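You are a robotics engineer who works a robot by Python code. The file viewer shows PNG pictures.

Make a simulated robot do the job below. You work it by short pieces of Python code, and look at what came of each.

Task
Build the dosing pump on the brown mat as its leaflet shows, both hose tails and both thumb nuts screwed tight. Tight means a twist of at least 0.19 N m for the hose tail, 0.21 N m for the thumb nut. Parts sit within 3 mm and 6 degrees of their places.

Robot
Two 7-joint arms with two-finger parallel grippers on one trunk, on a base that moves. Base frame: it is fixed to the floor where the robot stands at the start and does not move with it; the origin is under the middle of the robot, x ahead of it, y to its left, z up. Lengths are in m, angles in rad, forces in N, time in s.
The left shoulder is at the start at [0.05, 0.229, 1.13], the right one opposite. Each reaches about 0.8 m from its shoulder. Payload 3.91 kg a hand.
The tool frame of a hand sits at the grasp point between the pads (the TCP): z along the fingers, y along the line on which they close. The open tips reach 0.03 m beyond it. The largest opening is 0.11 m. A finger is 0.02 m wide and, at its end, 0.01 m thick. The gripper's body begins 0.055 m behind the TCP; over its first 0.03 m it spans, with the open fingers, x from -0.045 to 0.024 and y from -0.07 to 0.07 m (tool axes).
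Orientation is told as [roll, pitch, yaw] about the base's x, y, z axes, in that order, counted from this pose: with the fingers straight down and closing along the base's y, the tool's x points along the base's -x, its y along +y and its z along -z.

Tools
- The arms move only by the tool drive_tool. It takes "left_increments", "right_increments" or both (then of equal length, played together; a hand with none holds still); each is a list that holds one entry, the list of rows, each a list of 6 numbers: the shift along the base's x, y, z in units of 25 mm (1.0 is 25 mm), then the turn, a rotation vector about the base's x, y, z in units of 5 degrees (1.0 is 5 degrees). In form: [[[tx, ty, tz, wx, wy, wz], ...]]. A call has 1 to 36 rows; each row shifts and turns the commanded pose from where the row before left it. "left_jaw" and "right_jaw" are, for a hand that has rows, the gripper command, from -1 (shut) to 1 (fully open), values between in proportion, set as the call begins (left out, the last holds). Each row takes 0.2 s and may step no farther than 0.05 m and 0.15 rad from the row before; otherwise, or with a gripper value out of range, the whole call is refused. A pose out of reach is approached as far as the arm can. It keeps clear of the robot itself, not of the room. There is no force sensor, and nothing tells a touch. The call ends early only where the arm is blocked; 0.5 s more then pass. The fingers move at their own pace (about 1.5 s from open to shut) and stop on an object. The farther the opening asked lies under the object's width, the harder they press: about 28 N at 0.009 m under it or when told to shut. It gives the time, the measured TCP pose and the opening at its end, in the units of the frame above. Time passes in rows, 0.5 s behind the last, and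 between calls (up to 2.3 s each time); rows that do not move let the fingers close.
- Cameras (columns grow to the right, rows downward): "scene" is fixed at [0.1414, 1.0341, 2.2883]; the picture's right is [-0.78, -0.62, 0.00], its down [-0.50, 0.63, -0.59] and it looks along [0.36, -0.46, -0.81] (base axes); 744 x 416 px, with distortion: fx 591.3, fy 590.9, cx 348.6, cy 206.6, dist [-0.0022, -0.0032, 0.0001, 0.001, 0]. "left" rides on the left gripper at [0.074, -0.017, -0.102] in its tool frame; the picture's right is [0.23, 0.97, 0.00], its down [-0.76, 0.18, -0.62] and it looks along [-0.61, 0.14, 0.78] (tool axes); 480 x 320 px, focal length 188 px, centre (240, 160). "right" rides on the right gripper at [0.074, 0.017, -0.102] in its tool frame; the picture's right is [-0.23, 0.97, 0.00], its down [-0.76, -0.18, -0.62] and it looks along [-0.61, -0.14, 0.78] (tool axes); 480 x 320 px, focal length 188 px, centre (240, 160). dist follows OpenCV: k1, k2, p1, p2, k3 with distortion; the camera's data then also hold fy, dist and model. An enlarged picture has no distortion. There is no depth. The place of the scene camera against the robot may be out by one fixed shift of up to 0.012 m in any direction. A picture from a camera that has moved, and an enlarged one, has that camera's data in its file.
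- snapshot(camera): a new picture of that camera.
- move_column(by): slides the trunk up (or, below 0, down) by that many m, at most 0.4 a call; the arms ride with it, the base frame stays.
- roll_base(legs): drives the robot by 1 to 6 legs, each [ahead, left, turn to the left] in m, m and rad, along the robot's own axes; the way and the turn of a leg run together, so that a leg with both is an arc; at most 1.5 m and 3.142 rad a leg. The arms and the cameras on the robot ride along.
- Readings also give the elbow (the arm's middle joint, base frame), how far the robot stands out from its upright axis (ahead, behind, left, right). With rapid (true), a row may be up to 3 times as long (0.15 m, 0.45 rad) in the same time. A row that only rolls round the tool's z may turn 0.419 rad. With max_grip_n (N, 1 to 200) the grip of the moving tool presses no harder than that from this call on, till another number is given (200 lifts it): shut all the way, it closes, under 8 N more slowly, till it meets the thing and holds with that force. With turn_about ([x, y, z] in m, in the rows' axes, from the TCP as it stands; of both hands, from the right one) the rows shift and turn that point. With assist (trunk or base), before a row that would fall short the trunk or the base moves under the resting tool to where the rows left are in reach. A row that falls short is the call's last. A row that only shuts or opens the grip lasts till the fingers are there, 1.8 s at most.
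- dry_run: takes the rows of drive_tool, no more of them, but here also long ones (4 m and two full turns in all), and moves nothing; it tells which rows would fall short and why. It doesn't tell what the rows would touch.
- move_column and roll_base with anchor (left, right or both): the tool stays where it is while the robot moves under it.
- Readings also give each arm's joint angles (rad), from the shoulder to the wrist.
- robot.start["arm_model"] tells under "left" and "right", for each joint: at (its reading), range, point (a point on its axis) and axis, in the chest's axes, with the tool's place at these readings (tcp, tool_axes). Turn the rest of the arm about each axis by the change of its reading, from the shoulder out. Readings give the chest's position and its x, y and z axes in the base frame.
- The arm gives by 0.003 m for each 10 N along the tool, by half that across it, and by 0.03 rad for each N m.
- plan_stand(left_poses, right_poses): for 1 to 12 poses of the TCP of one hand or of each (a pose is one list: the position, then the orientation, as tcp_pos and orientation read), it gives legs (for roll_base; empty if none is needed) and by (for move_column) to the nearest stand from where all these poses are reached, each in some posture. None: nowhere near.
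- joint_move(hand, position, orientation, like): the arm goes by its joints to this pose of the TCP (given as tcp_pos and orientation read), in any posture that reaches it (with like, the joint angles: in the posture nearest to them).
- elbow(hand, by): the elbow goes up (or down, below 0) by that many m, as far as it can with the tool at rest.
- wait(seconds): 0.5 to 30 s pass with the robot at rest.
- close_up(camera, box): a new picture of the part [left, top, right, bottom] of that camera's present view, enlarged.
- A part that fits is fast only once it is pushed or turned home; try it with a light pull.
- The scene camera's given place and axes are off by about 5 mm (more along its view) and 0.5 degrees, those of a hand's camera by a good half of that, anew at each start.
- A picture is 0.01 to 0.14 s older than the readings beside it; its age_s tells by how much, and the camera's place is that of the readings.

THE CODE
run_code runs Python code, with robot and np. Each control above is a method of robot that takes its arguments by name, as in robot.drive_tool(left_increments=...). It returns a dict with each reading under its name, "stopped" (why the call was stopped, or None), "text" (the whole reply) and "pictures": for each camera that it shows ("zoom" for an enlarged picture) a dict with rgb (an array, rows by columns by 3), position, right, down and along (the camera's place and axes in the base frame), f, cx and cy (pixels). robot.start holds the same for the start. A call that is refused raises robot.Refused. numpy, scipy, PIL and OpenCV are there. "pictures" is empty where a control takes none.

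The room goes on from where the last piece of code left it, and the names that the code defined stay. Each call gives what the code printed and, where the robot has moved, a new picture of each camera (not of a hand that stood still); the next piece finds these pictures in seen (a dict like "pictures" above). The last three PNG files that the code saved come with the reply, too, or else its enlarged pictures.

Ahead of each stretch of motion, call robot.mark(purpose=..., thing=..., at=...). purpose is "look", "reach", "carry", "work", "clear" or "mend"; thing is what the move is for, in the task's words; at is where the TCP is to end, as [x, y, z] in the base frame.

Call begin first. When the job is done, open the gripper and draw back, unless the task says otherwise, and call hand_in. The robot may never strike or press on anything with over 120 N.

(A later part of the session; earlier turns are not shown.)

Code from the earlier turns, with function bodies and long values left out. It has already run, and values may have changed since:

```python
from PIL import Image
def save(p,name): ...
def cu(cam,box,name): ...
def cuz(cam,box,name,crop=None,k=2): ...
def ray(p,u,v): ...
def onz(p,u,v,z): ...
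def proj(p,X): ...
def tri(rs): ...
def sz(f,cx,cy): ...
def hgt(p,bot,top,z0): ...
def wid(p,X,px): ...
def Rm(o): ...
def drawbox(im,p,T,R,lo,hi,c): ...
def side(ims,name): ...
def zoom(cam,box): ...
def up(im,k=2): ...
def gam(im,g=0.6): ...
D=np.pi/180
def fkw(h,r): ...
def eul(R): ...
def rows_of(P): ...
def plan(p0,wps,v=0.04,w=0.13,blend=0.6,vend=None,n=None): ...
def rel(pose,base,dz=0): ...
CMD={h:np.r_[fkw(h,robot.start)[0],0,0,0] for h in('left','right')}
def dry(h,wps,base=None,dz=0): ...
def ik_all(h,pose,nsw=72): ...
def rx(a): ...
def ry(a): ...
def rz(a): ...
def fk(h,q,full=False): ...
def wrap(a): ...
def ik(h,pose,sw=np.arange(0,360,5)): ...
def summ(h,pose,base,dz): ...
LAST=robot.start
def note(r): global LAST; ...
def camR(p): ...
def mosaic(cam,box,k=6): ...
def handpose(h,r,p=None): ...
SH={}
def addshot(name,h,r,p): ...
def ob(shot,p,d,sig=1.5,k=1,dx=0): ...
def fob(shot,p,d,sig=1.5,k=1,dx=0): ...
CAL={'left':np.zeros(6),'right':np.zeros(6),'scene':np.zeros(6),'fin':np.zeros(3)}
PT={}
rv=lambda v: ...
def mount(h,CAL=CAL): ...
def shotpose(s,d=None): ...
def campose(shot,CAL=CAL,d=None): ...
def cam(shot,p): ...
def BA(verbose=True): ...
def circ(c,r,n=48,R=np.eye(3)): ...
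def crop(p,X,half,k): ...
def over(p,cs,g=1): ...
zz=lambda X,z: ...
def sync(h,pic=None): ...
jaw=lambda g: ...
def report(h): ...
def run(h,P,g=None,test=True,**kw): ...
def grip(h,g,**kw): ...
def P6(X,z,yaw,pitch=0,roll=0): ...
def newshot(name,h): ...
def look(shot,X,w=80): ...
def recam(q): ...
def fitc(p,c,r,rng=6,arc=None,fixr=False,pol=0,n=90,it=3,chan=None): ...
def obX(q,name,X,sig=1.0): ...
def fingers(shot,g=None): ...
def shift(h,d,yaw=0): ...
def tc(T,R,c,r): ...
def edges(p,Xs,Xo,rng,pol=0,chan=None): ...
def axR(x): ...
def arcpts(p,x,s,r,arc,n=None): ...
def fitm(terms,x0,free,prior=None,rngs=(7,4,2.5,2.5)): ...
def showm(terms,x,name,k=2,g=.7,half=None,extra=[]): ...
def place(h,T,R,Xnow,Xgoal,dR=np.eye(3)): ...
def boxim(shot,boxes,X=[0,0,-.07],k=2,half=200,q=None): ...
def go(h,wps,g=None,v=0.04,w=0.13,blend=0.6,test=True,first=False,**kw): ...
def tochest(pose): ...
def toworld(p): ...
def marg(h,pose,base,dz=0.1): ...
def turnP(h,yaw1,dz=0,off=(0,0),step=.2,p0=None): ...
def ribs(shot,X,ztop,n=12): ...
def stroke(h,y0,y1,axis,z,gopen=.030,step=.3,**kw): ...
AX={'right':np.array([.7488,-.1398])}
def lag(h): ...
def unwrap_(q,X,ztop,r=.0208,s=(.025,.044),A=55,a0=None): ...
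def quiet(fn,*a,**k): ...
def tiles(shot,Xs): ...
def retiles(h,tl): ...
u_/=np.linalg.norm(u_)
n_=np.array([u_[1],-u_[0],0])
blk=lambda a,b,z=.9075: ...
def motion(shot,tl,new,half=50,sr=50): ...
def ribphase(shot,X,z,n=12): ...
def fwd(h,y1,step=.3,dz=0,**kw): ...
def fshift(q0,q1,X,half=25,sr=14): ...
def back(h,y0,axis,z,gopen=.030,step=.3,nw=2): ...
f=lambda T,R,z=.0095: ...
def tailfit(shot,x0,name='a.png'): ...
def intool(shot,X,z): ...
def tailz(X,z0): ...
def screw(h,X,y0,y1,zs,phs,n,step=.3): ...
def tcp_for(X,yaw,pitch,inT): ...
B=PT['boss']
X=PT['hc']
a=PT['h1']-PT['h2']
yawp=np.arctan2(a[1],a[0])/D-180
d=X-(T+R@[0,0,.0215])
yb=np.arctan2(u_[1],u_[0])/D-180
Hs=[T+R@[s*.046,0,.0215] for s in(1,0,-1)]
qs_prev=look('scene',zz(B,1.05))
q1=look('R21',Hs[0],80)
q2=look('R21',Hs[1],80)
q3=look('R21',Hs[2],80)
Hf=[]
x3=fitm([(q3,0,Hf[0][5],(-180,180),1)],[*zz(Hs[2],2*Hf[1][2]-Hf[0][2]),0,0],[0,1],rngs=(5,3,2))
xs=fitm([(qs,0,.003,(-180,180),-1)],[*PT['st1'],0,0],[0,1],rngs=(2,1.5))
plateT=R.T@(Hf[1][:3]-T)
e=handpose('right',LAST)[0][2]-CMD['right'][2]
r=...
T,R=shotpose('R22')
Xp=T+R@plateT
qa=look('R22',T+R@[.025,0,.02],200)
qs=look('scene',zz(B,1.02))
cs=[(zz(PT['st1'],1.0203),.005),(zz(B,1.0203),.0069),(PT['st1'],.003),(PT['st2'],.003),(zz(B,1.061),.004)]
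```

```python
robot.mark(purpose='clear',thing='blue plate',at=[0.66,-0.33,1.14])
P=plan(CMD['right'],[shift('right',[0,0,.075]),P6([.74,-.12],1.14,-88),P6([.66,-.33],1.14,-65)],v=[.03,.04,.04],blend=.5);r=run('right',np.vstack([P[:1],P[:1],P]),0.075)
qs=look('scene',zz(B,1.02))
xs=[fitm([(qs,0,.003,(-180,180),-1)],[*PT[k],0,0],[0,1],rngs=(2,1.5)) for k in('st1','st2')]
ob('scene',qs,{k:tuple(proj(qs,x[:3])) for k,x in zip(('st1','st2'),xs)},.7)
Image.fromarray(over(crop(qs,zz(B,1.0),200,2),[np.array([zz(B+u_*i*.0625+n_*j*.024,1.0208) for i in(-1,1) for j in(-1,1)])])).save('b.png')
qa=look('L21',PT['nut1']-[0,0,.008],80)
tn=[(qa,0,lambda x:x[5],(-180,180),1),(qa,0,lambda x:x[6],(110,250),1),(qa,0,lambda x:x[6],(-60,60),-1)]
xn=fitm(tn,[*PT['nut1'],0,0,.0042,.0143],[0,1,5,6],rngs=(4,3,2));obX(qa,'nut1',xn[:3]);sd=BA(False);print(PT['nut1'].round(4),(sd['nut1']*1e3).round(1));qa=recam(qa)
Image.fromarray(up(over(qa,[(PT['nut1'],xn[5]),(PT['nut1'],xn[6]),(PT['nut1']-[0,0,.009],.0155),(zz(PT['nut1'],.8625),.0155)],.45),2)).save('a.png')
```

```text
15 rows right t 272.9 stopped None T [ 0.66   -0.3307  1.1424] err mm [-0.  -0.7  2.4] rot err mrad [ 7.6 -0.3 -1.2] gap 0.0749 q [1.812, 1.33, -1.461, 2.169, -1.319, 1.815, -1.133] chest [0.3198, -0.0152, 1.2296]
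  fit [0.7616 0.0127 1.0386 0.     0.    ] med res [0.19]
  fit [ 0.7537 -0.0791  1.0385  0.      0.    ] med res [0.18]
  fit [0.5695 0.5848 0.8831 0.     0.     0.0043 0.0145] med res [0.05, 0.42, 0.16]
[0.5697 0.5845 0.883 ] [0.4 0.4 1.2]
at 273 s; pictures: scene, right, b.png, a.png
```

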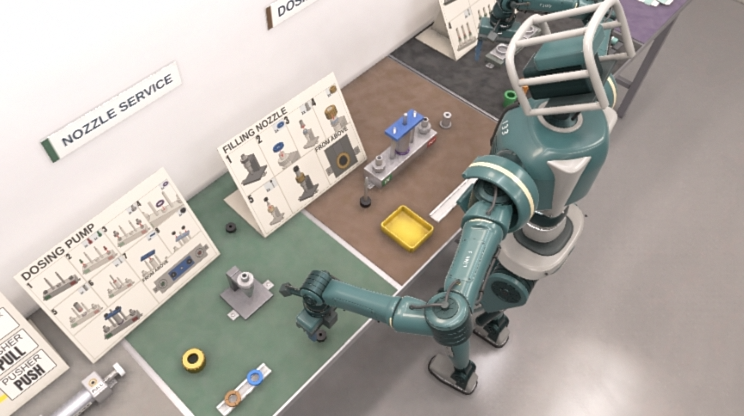

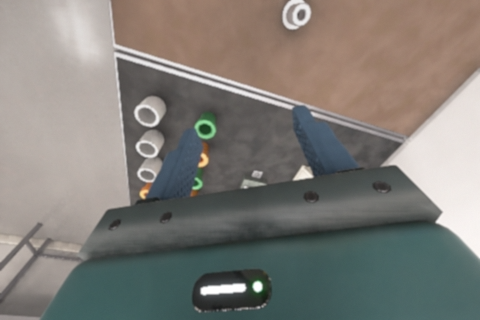

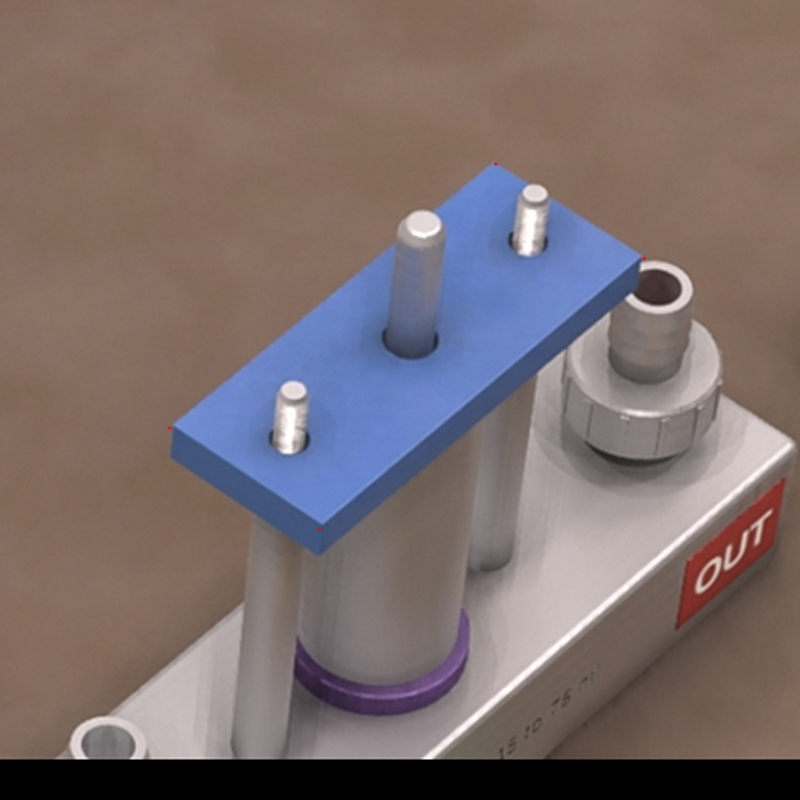

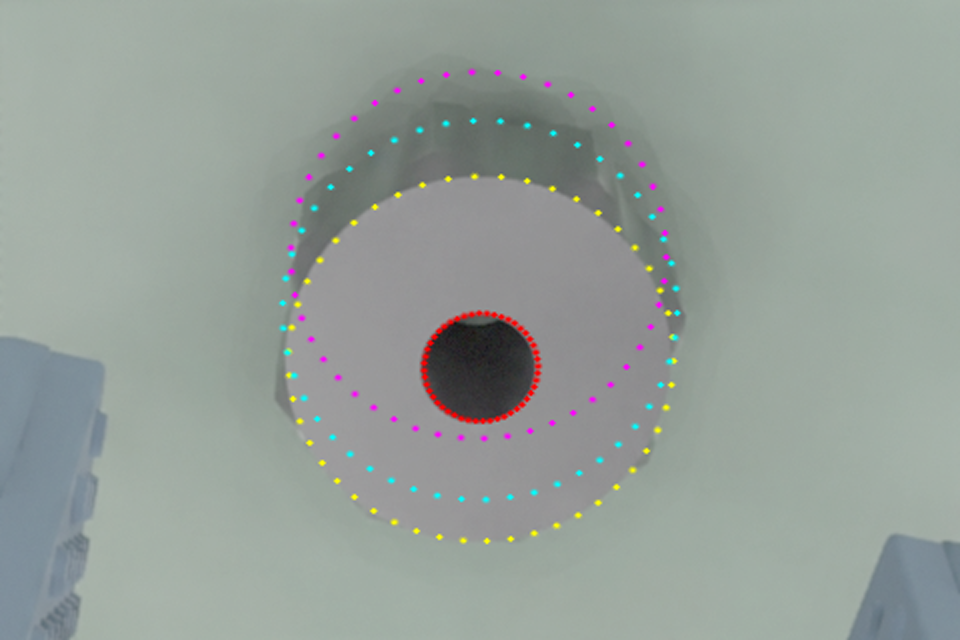

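```python
T,R=shotpose('L21');qf=look('L21',T+R@[.01,-.033,.015],80)
g=SH['L21']['gap']/2+CAL['fin'][1]
grid=np.array([T+R@[.0098,-(g+y),z] for y in(0,.005,.01,.015,.02) for z in(.03,.02,.01,0)])
Image.fromarray(up(over(qf,[grid],.5),2)).save('a.png')
X=PT['nut1'];d=X-(T+R@[0,0,.017]);print(d.round(4))
robot.mark(purpose='reach',thing='thumb nut',at=[float(X[0]),float(X[1]),0.90])
r=go('left',[shift('left',d)],v=.018,blend=.4)
r=run('left',np.array([CMD['left']]*2),0.0)
newshot('L22','left');T,R=shotpose('L22');qa=look('L22',X,100)
Image.fromarray(up(over(qa,[(X,.0043),(X,.0145),fingers('L22')],.45),1.5)).save('b.png');print((R.T@(X-T)*1e3).round(1))
for y in(240,250,260,-50,-60):
    so=[s for s in ik('left',tochest(P6(PT['st2'],1.07,y)),[100]) if s[1]==0 and s[2]==1];print(y,[s[3].round(2) for s in so])
```

```text
[ 0.001  -0.0006 -0.0449]
5 rows left t 274.2 stopped None T [0.5703 0.5838 0.9009] err mm [0.  0.  0.8] rot err mrad [-1.4 -2.6  3.9] gap 0.0482 q [1.494, 1.831, -1.963, 1.655, -1.588, 1.101, -0.171] chest [0.3199, -0.0152, 1.2296]
1 rows left t 275.0 stopped None T [0.5702 0.5839 0.9009] err mm [-0.1  0.1  0.8] rot err mrad [-1.4 -2.6  3.9] gap 0.0302 q [1.494, 1.831, -1.963, 1.655, -1.588, 1.101, -0.171] chest [0.3199, -0.0152, 1.2296]
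[-0.1 -0.5 17.6]
240 [array([ 1.73,  0.06, -1.67,  1.45, -1.4 ,  1.5 ,  2.43])]
250 [array([ 1.73,  0.06, -1.67,  1.45, -1.4 ,  1.5 ,  2.6 ])]
260 [array([ 1.73,  0.06, -1.67,  1.45, -1.4 ,  1.5 ,  2.78])]
-50 [array([ 1.73,  0.06, -1.67,  1.45, -1.4 ,  1.5 , -2.63])]
-60 [array([ 1.73,  0.06, -1.67,  1.45, -1.4 ,  1.5 , -2.81])]
at 275 s; pictures: scene, left, a.png, b.png
```

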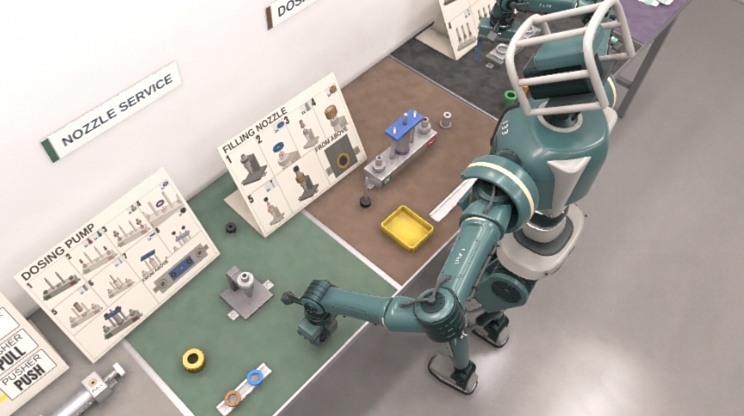

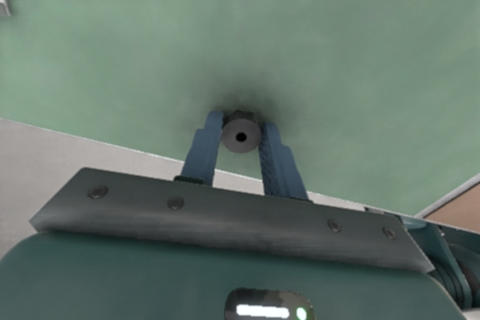

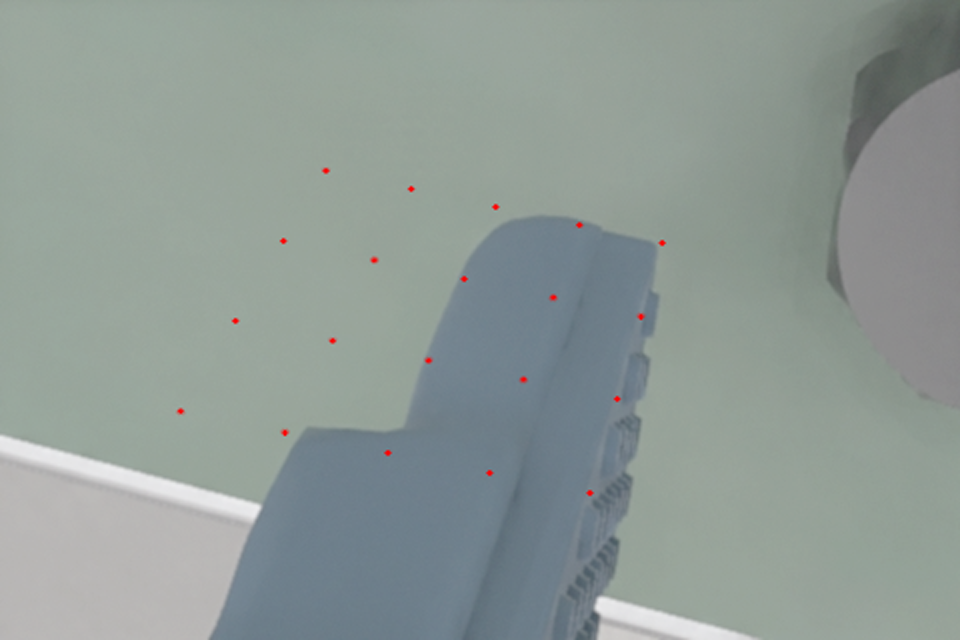

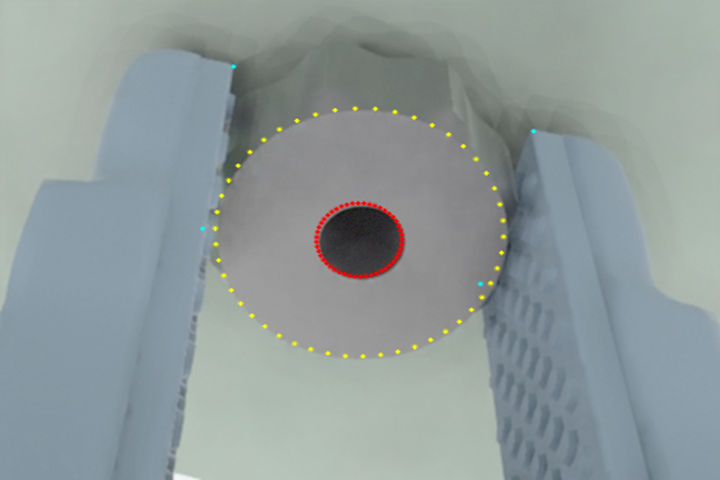

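```python
X=PT['st2'];robot.mark(purpose='carry',thing='thumb nut',at=[float(X[0]),float(X[1]),1.065])
r=go('left',[P6(CMD['left'],.99,180),P6([.62,.45],1.10,192),P6(X+[-.02,.02,0],1.135,250),P6(X,1.128,252),P6(X,1.113,252)],v=[.03,.04,.04,.025,.02])
newshot('L23','left');T,R=shotpose('L23');Xn=T+R@[0,0,.0176]
qa=look('L23',T+R@[0,0,.045],110);qs=look('scene',zz(X,1.06))
cs=[(Xn,.0043),(Xn,.0145),(X,.003),(zz(X,1.0208),.005),(zz(B,1.061),.004)]
side([up(over(qa,cs,.6),2),over(crop(qs,zz(X,1.06),106,3),cs,.7)],'a.png')
```

```text
25 rows left t 280.3 stopped None T [ 0.7525 -0.0791  1.1128] err mm [-1.  -0.2 -0.2] rot err mrad [-2.4  0.5 -3. ] gap 0.0302 q [1.74, 0.061, -1.548, 1.433, -1.407, 1.623, 2.635] chest [0.3207, -0.0147, 1.2294]
at 280 s; pictures: scene, left, a.png
```

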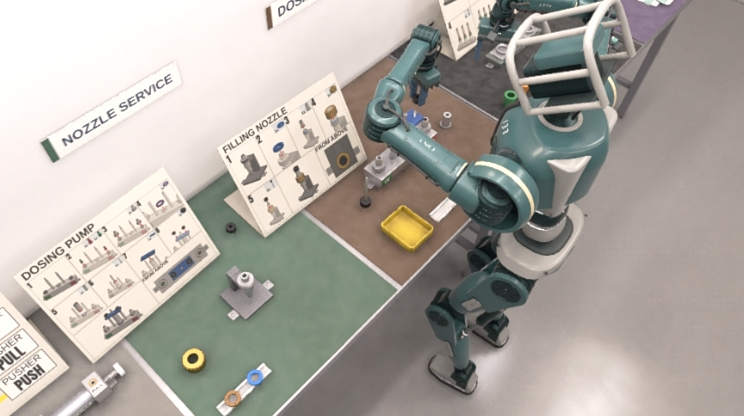

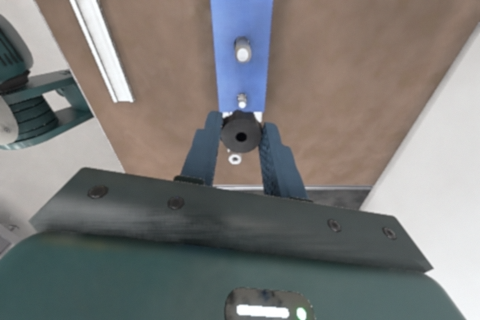

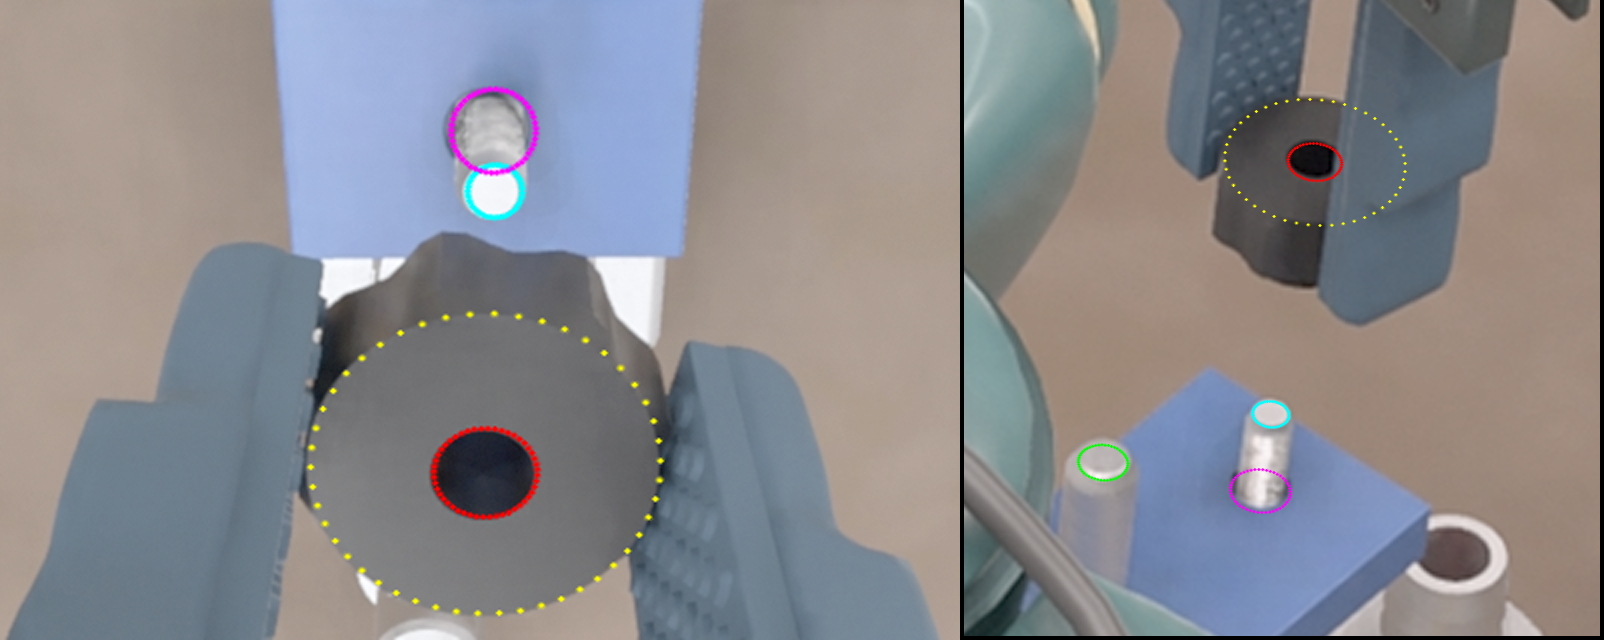

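```python
def nutfit(shot,Xn,scene=True,name='a.png'):
    qa=look(shot,Xn,80);t=[(qa,0,.0043,(-180,180),1),(qa,0,.0145,(140,220),1)]
    if scene:
        qs=look('scene',Xn);t+=[(qs,0,.0043,(-170,10),1)]
    x=fitm(t,[*Xn,0,0],[0,1,2] if scene else [0,1],rngs=(4,2.5,2));showm(t,x,name,g=.5);return x[:3]
def studfit(shot,X,name='b.png'):
    qa=look(shot,X,80);qs=look('scene',X);t=[(qa,0,.003,(-180,180),-1),(qs,0,.003,(-180,180),-1)]
    x=fitm(t,[*X,0,0],[0,1,2],rngs=(3,2,1.5));showm(t,x,name,g=1);return x[:3]
xn=nutfit('L23',Xn);xs=studfit('L23',X);nutT=R.T@(xn-T);print((nutT*1e3).round(1),(xs-xn).round(4))
```

```text
fit [ 0.7519 -0.0789  1.0967  0.      0.    ] med res [0.24, 0.28, 0.21]
  fit [ 0.7531 -0.0786  1.0393  0.      0.    ] med res [0.17, 0.27]
[ 0.5 -0.3 16.5] [ 0.0012  0.0003 -0.0574]
at 280 s; pictures: a.png, b.png
```

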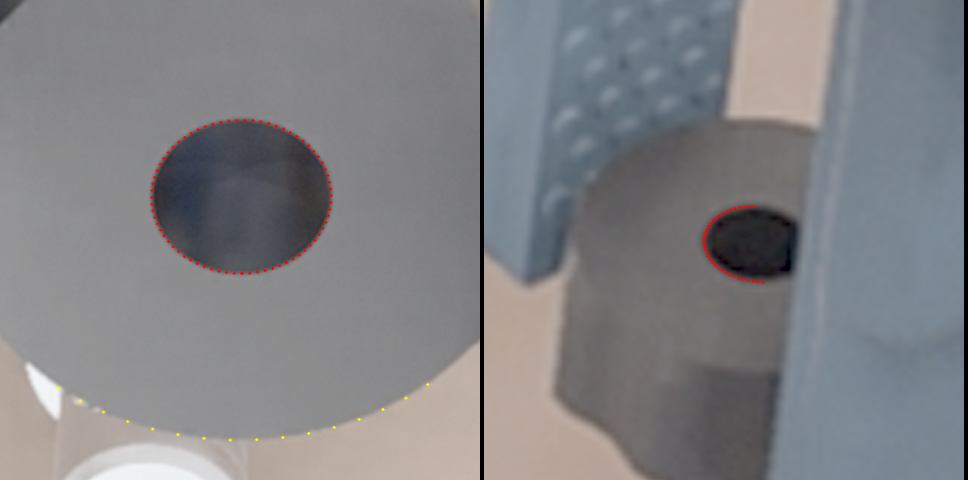

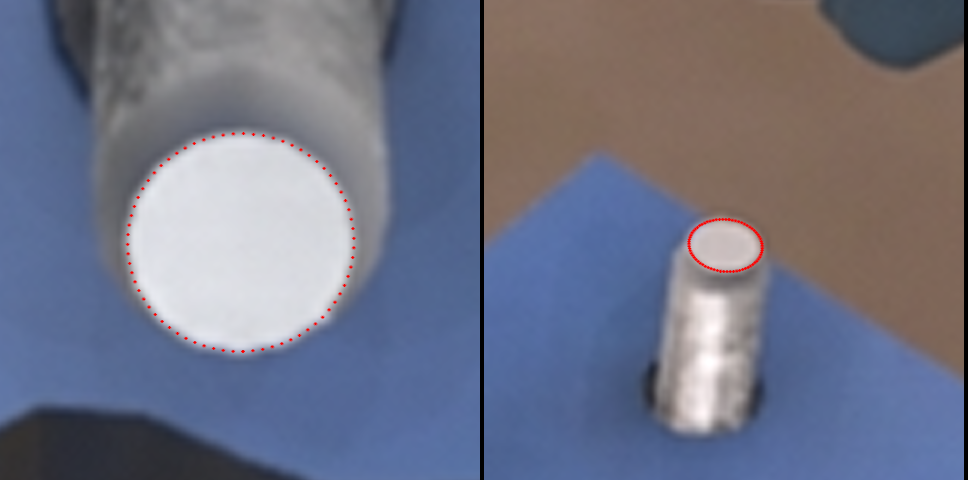

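```python
r=go('left',[shift('left',[.0011,.0001,-.02]),shift('left',[.0011,.0001,-.032]),shift('left',[.0011,.0001,-.042])],v=[.012,.008,.004],blend=.4)
newshot('L24','left');T,R=shotpose('L24');Xn=T+R@nutT;xn=nutfit('L24',Xn);print((R.T@(xn-T)*1e3).round(1))
qa=look('L24',Xn,120);qs=look('scene',zz(X,1.04))
side([up(gam(qa['rgb'],.6),1.5),gam(crop(qs,zz(X,1.04),80,3)['rgb'],.7)],'b.png')
```

```text
8 rows left t 282.2 stopped None T [ 0.7545 -0.0792  1.0701] err mm [-0.1 -0.5 -0.9] rot err mrad [-2.   0.8 -3.5] gap 0.0302 q [1.674, 0.063, -1.602, 1.449, -1.464, 1.557, 2.639] chest [0.3206, -0.0146, 1.2294]
  fit [ 0.7536 -0.0788  1.054   0.      0.    ] med res [0.23, 0.24, 0.38]
[ 0.4 -0.4 16.5]
at 282 s; pictures: scene, left, a.png, b.png
```

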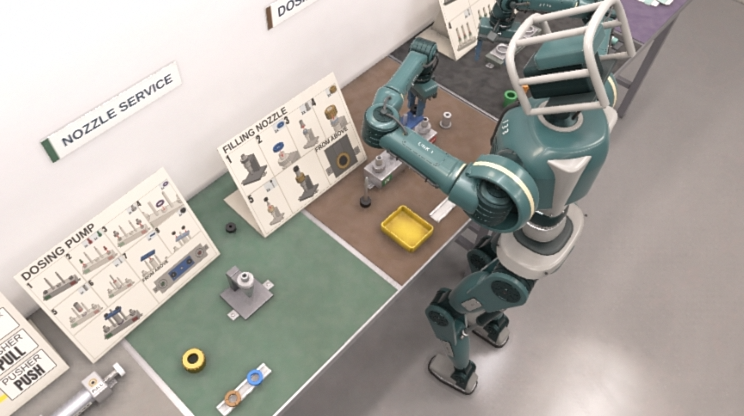

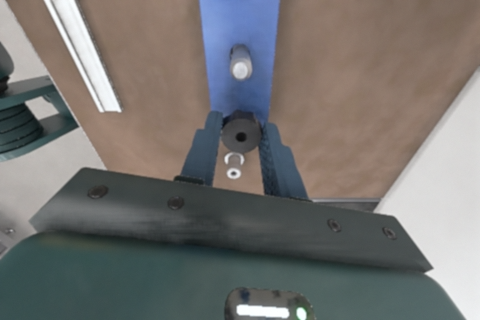

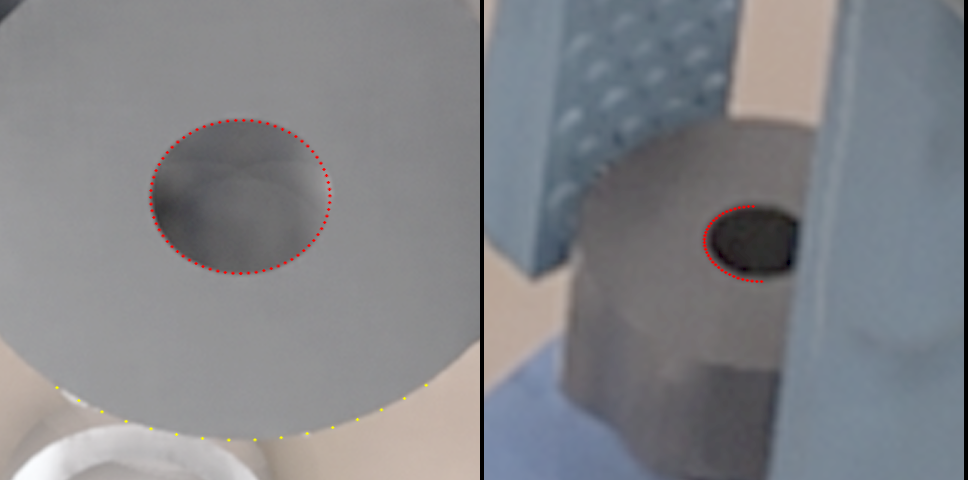

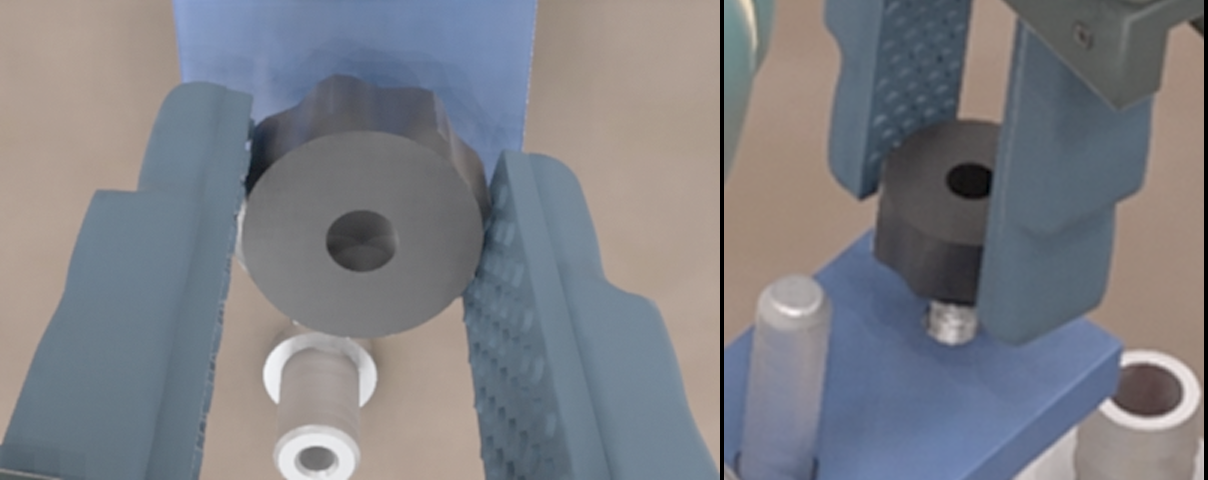

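```python
for k in range(3):
    r=run('left',np.array([CMD['left'],shift('left',[0,0,-.0025]),shift('left',[0,0,-.005])]))
    newshot('tmp','left');T,R=shotpose('tmp');e=T[2]-CMD['left'][2]
    if e>.0008: break
xn=nutfit('tmp',T+R@nutT);print((R.T@(xn-T)*1e3).round(1))
qa=look('tmp',xn,120);qs=look('scene',zz(X,1.04))
side([up(gam(qa['rgb'],.6),1.5),gam(crop(qs,zz(X,1.04),80,3)['rgb'],.7)],'b.png')
```

```text
2 rows left t 282.9 stopped None T [ 0.7547 -0.0789  1.0672] err mm [ 0.1 -0.1  1.2] rot err mrad [-0.8  2.2 -2.7] gap 0.0302 q [1.669, 0.061, -1.606, 1.445, -1.468, 1.555, 2.637] chest [0.3203, -0.0144, 1.2294]
  fit [ 0.7542 -0.079   1.0503  0.      0.    ] med res [0.33, 0.26, 0.54]
[-0.1 -0.3 17.2]
at 283 s; pictures: scene, left, a.png, b.png
```

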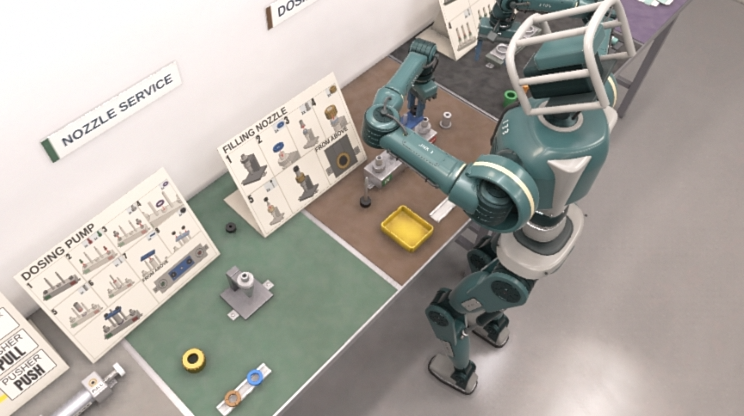

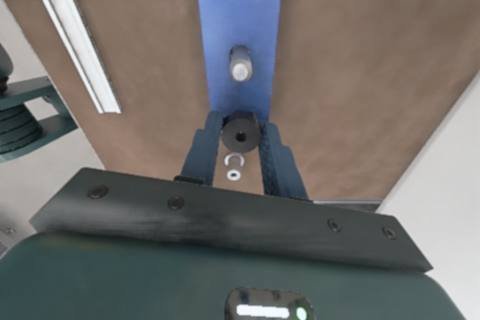

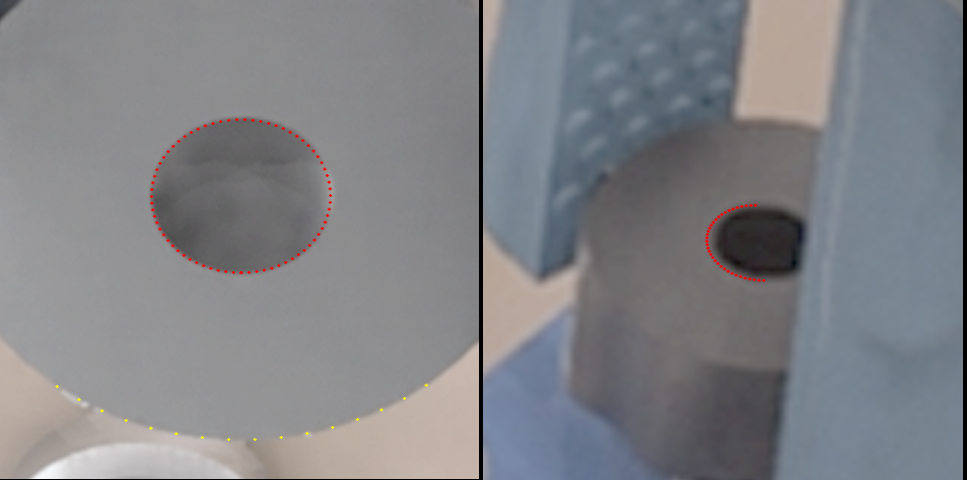

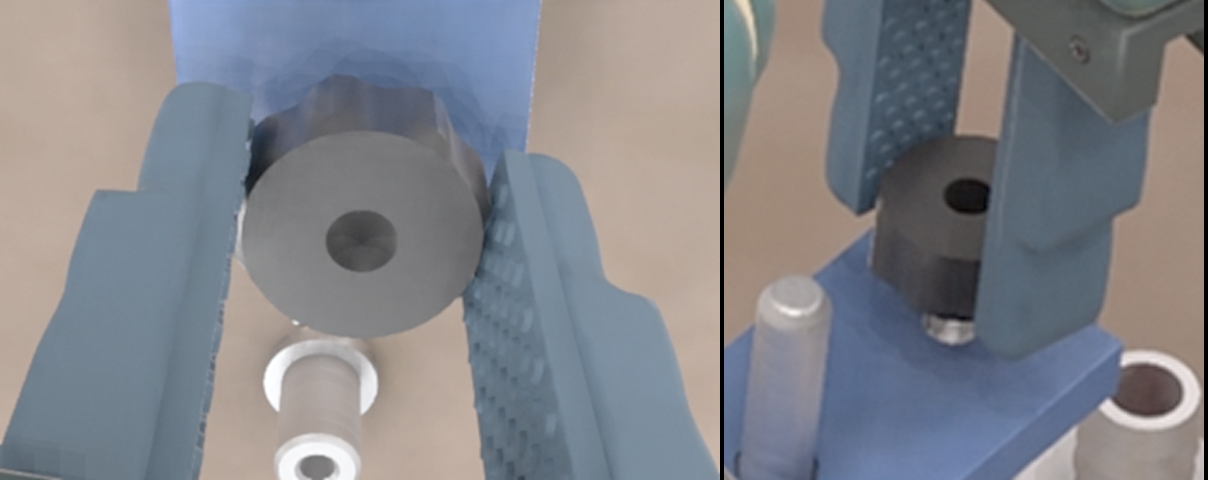

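```python
robot.mark(purpose='work',thing='thumb nut',at=[float(X[0]),float(X[1]),1.06])
p=shift('left',[-.0002,0,-.001]);P=turnP('left',-55,step=.3,p0=p)
r=run('left',np.vstack([CMD['left'],P]))
newshot('tmp','left');T,R=shotpose('tmp')
def nutview(shot,X,z,name='b.png'):
    qa=look(shot,zz(X,z),110);qs=look('scene',zz(X,1.04))
    cs=[(zz(X,z),.0043),(zz(X,z),.0145)]
    side([up(over(qa,cs,.6),1.5),over(crop(qs,zz(X,1.04),80,3),cs,.7)],name);return qa,qs
qa,qs=nutview('tmp',X,1.049);print(lag('left'))
```

```text
20 rows left t 287.3 stopped None T [ 0.7545 -0.0789  1.0638] err mm [ 0.1 -0.1 -1.2] rot err mrad [-1.3  2.8 -4.6] gap 0.0302 q [1.599, 0.065, -1.529, 1.45, -1.545, 1.616, -2.716] chest [0.3202, -0.0146, 1.2294]
(np.float64(-5.1), np.float64(-3.6))
at 287 s; pictures: scene, left, b.png
```

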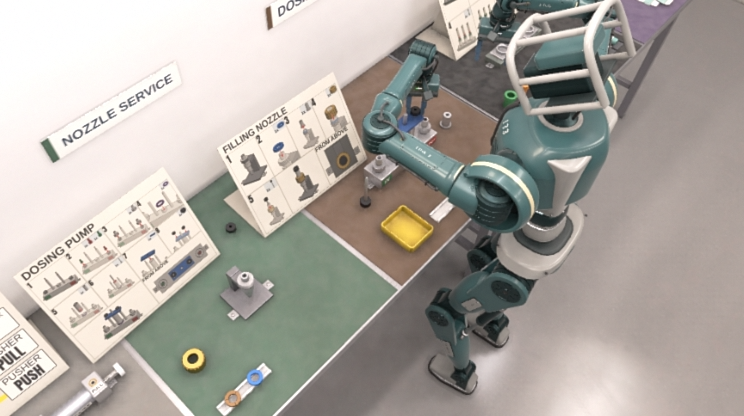

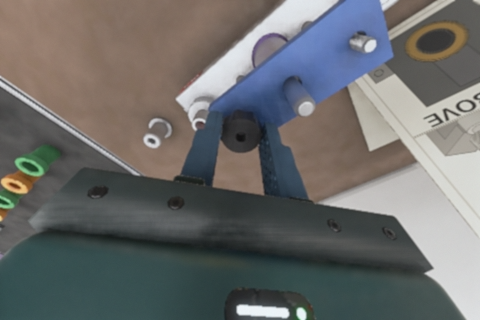

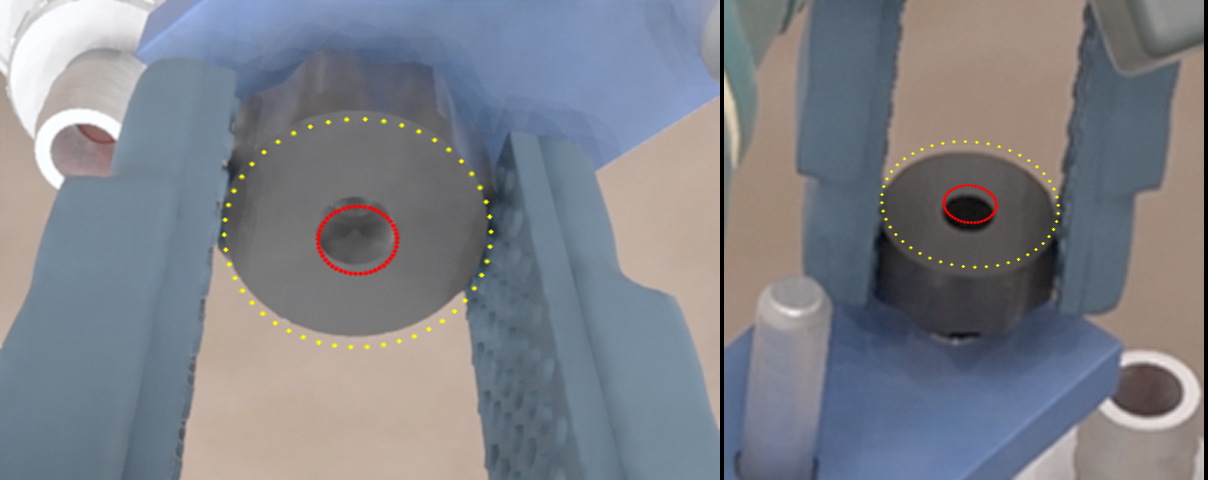

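```python
def nutz(X,z0):
    qs=look('scene',zz(X,z0))
    x=fitm([(qs,0,.0043,(-180,180),1),(qs,0,.0145,(130,230),1)],[X[0],X[1],z0,0,0],[2],rngs=(3,2,1.5));return x[2]
z1=nutz(X,1.047)
r=run('left',np.array([CMD['left'],shift('left',[0,0,-.0015]),shift('left',[0,0,-.003])]))
z2=nutz(X,z1-.001);newshot('tmp','left');qa,qs=nutview('tmp',X,z2)
```

```text
fit [ 0.7535 -0.0789  1.0469  0.      0.    ] med res [0.25, 0.1]
2 rows left t 287.8 stopped None T [ 0.7542 -0.0792  1.0634] err mm [-0.2 -0.5  1.4] rot err mrad [-2.2  3.5 -6.9] gap 0.0302 q [1.597, 0.065, -1.529, 1.452, -1.546, 1.614, -2.717] chest [0.3203, -0.0148, 1.2295]
  fit [ 0.7535 -0.0789  1.0469  0.      0.    ] med res [0.25, 0.1]
at 288 s; pictures: scene, b.png
```

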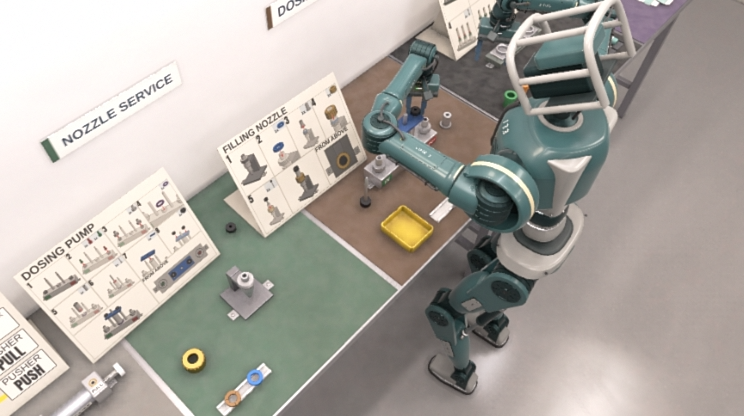

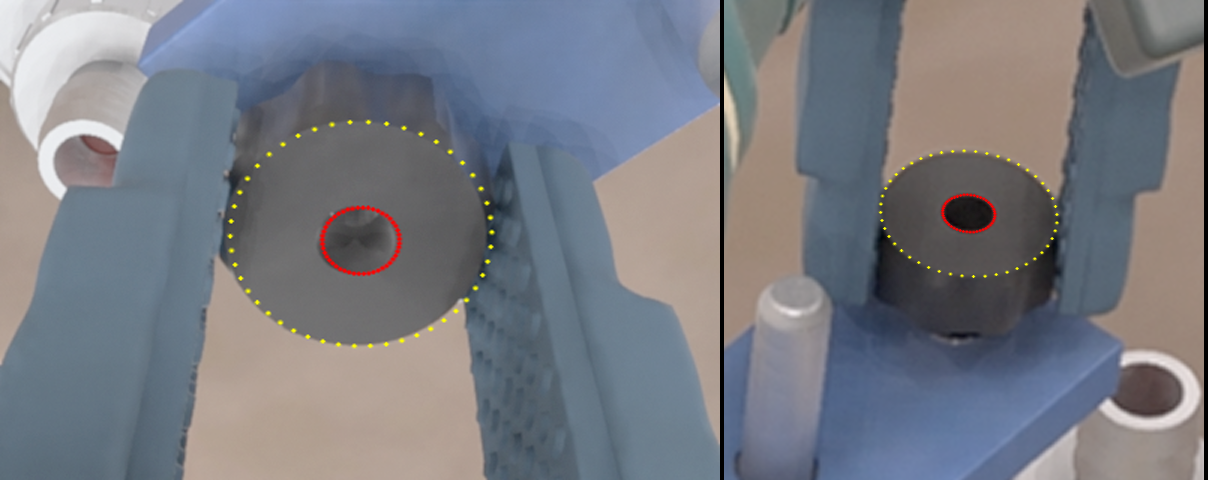

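```python
AX['left']=np.array([.7541,-.0787]);zn=[z2]
def nutstroke(h,X,y0,y1,zn,step=.34,fstep=.3):
    quiet(back,h,y0,AX[h],zn[-1]+.0172,gopen=.041,step=step,nw=2);l0=lag(h)
    newshot('tmp',h);T,R=shotpose('tmp');qa=look('tmp',zz(X,zn[-1]-.004),80)
    r=quiet(fwd,h,y1,fstep);newshot('tmp',h);z=quiet(nutz,X,zn[-1]-.001);zn.append(z);qb=look('tmp',zz(X,z-.004),80)
    print('t',r['t'],r['stopped'],'gap',r[h+'_finger_gap'],'lag',l0,lag(h),'z',np.round(zn,4),'z err',(shotpose('tmp')[0]-CMD[h][:3]).round(4))
    return [gam(qa['rgb'],.5),gam(qb['rgb'],.5)]
ims=nutstroke('left',X,255,-57,zn);side(ims,'a.png')
```

```text
t 297.5 None gap 0.0299 lag (np.float64(-1.4), np.float64(-0.7)) (np.float64(-2.2), np.float64(-3.1)) z [1.0469 1.0459] z err [-0.0004 -0.0002  0.0005]
at 297 s; pictures: scene, a.png
```

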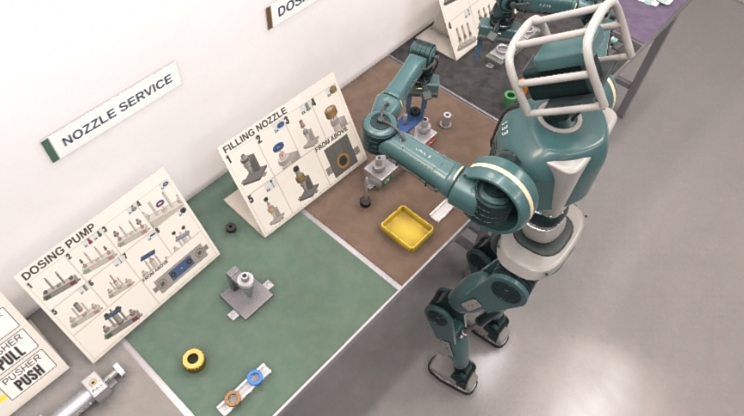

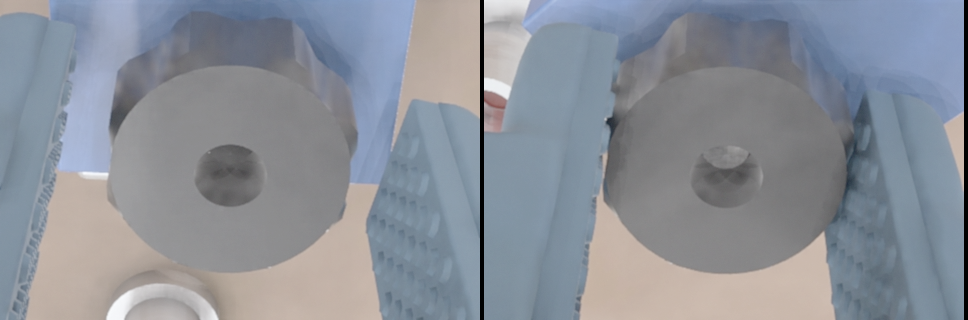

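```python
rows_=[]
for i in range(3):
    ims=nutstroke('left',X,255,-57,zn);rows_.append(np.hstack(ims))
    if zn[-2]-zn[-1]<.0007 or lag('left')[0]>5 or LAST['stopped']: break
Image.fromarray(np.vstack(rows_)).save('a.png');qa,qs=nutview('tmp',X,zn[-1])
```

```text
t 307.7 None gap 0.0292 lag (np.float64(4.6), np.float64(4.7)) (np.float64(-0.2), np.float64(-1.0)) z [1.0469 1.0459 1.0446] z err [-0.0002 -0.0003 -0.0002]
t 318.6 None gap 0.03 lag (np.float64(0.6), np.float64(1.4)) (np.float64(-0.2), np.float64(-0.2)) z [1.0469 1.0459 1.0446 1.0436] z err [-0.0012 -0.0009 -0.0002]
t 329.1 None gap 0.0297 lag (np.float64(-0.4), np.float64(1.1)) (np.float64(-0.2), np.float64(-0.5)) z [1.0469 1.0459 1.0446 1.0436 1.0428] z err [-0.0001 -0.0012  0.0002]
at 329 s; pictures: scene, a.png, b.png
```

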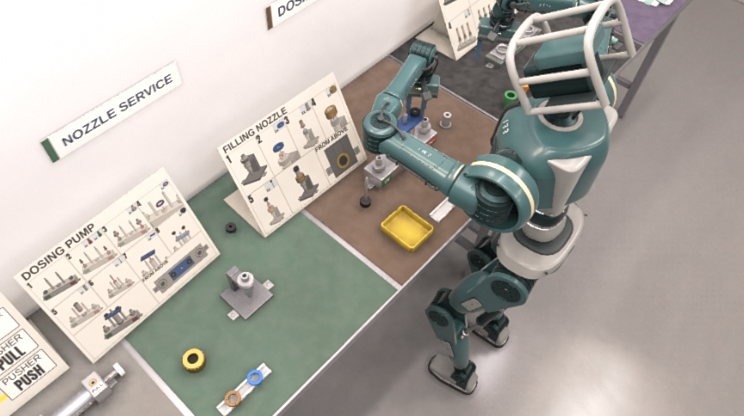

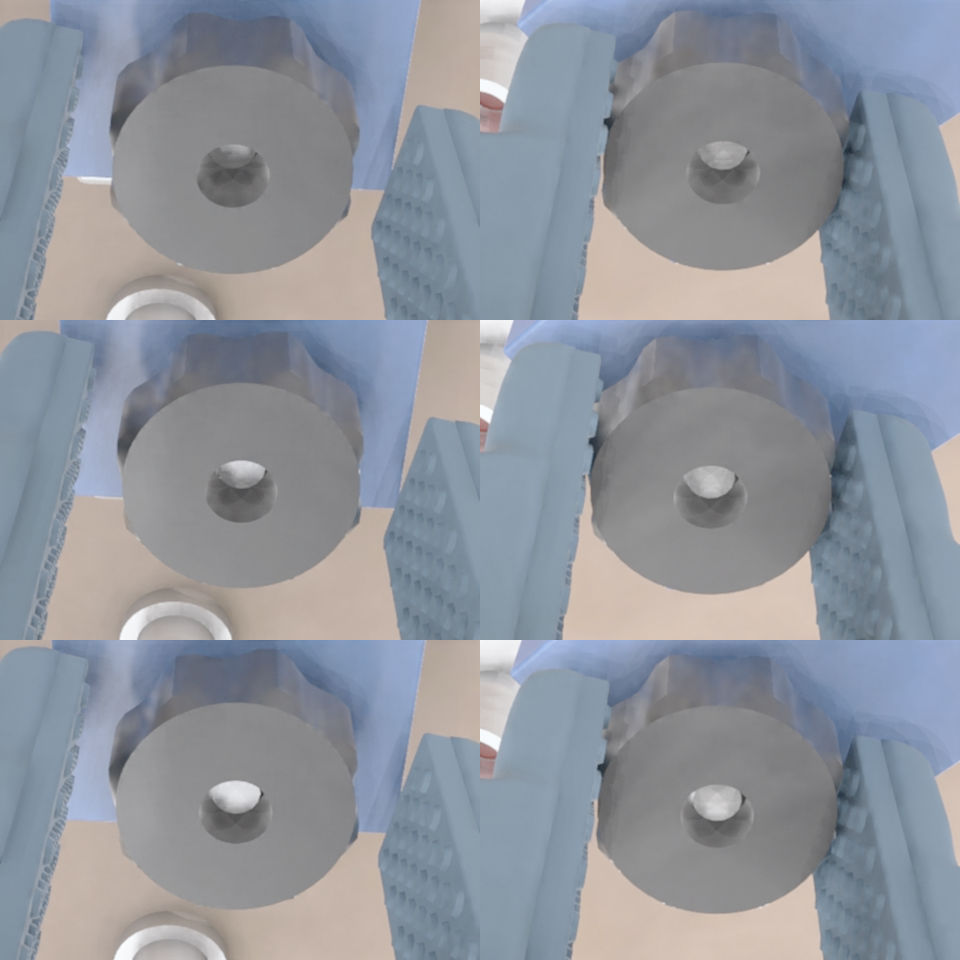

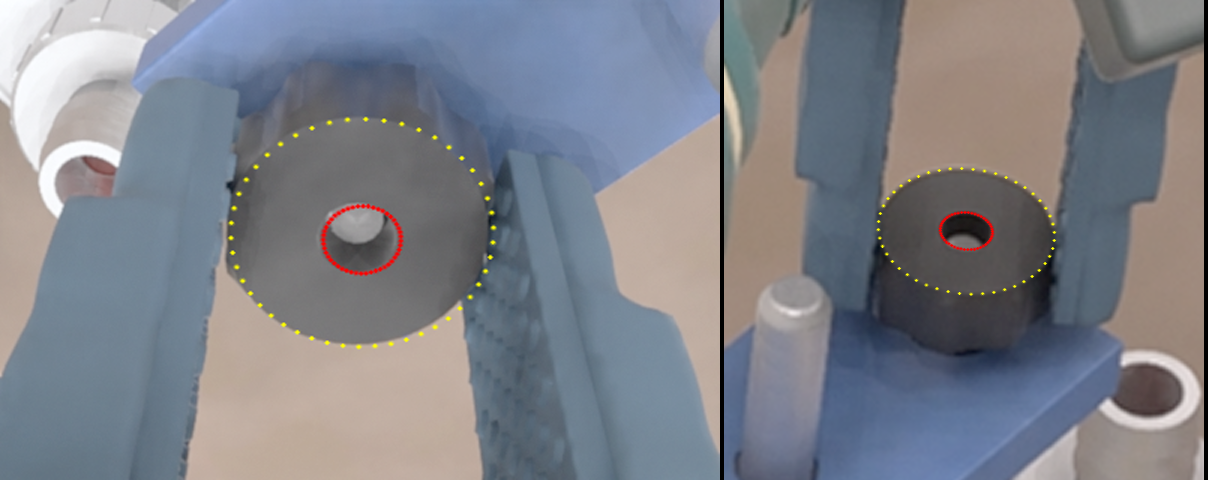

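```python
def lobes(shot,X,z):
    """silhouette of the lobes, unwrapped in the hand's own frame"""
    q=look(shot,zz(X,z-.006),80);x=quiet(fitm,[(q,0,.0145,(140,220),1),(q,0,.0145,(-50,50),0)],[X[0],X[1],z,0,0],[0,1],rngs=(8,4,2))
    im,a=unwrap_(q,x[:3],z,r=.0155,s=(0,.02),A=60);return gam(im,.5)
def finish(h,X,y0,ys,zn,step=.2):
    quiet(back,h,y0,AX[h],zn[-1]+.0172,gopen=.041,step=.34,nw=2);print('free lag',lag(h))
    newshot('tmp',h);ims=[lobes('tmp',X,zn[-1])]
    for i,y in enumerate(ys):
        r=quiet(fwd,h,y,step) if i==0 else quiet(run,h,turnP(h,y,step=step))
        newshot('tmp',h);z=quiet(nutz,X,zn[-1]-.0002);ims.append(lobes('tmp',X,zn[-1]));print(y,'lag',lag(h),'gap',r[h+'_finger_gap'],'z',round(z,4),r['stopped'])
        if lag(h)[0]>6: break
    Image.fromarray(np.vstack(ims)).save('a.png')
finish('left',X,255,[187],zn)
```

```text
free lag (np.float64(1.6), np.float64(3.0))
187 lag (np.float64(1.4), np.float64(3.0)) gap 0.03 z 1.043 None
at 336 s; pictures: scene, left, a.png
```

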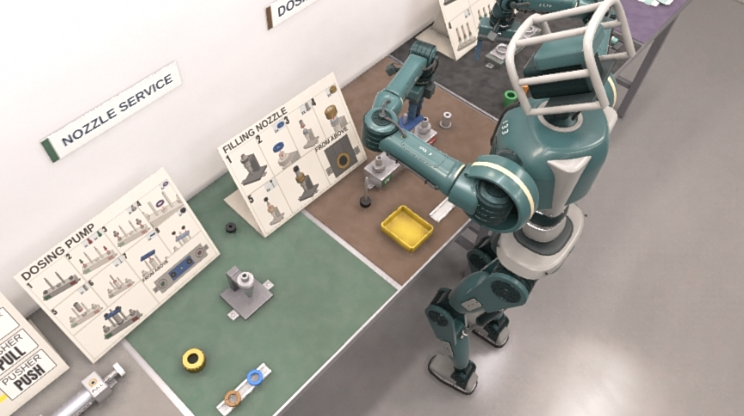

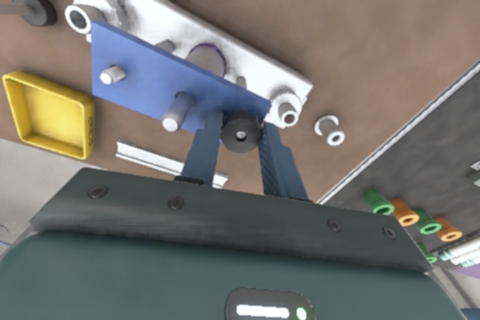

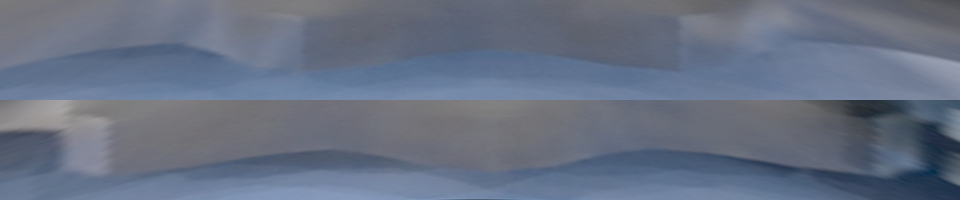

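```python
def twist(h,X,z,n=5,dy=8):
    ims=[lobes('tmp',X,z)]
    for i in range(n):
        r=quiet(run,h,turnP(h,CMD[h][5]/D-dy,step=.07));newshot('tmp',h);ims.append(lobes('tmp',X,z))
        print(round(CMD[h][5]/D),'lag',lag(h),'gap',r[h+'_finger_gap'],'q7',r[h+'_joint angles'][6])
        if min(lag(h))>11: break
    Image.fromarray(np.vstack(ims)).save('a.png')
twist('left',X,1.043,4)
```

```text
179 lag (np.float64(11.9), np.float64(11.7)) gap 0.0294 q7 1.386
at 337 s; pictures: scene, left, a.png
```

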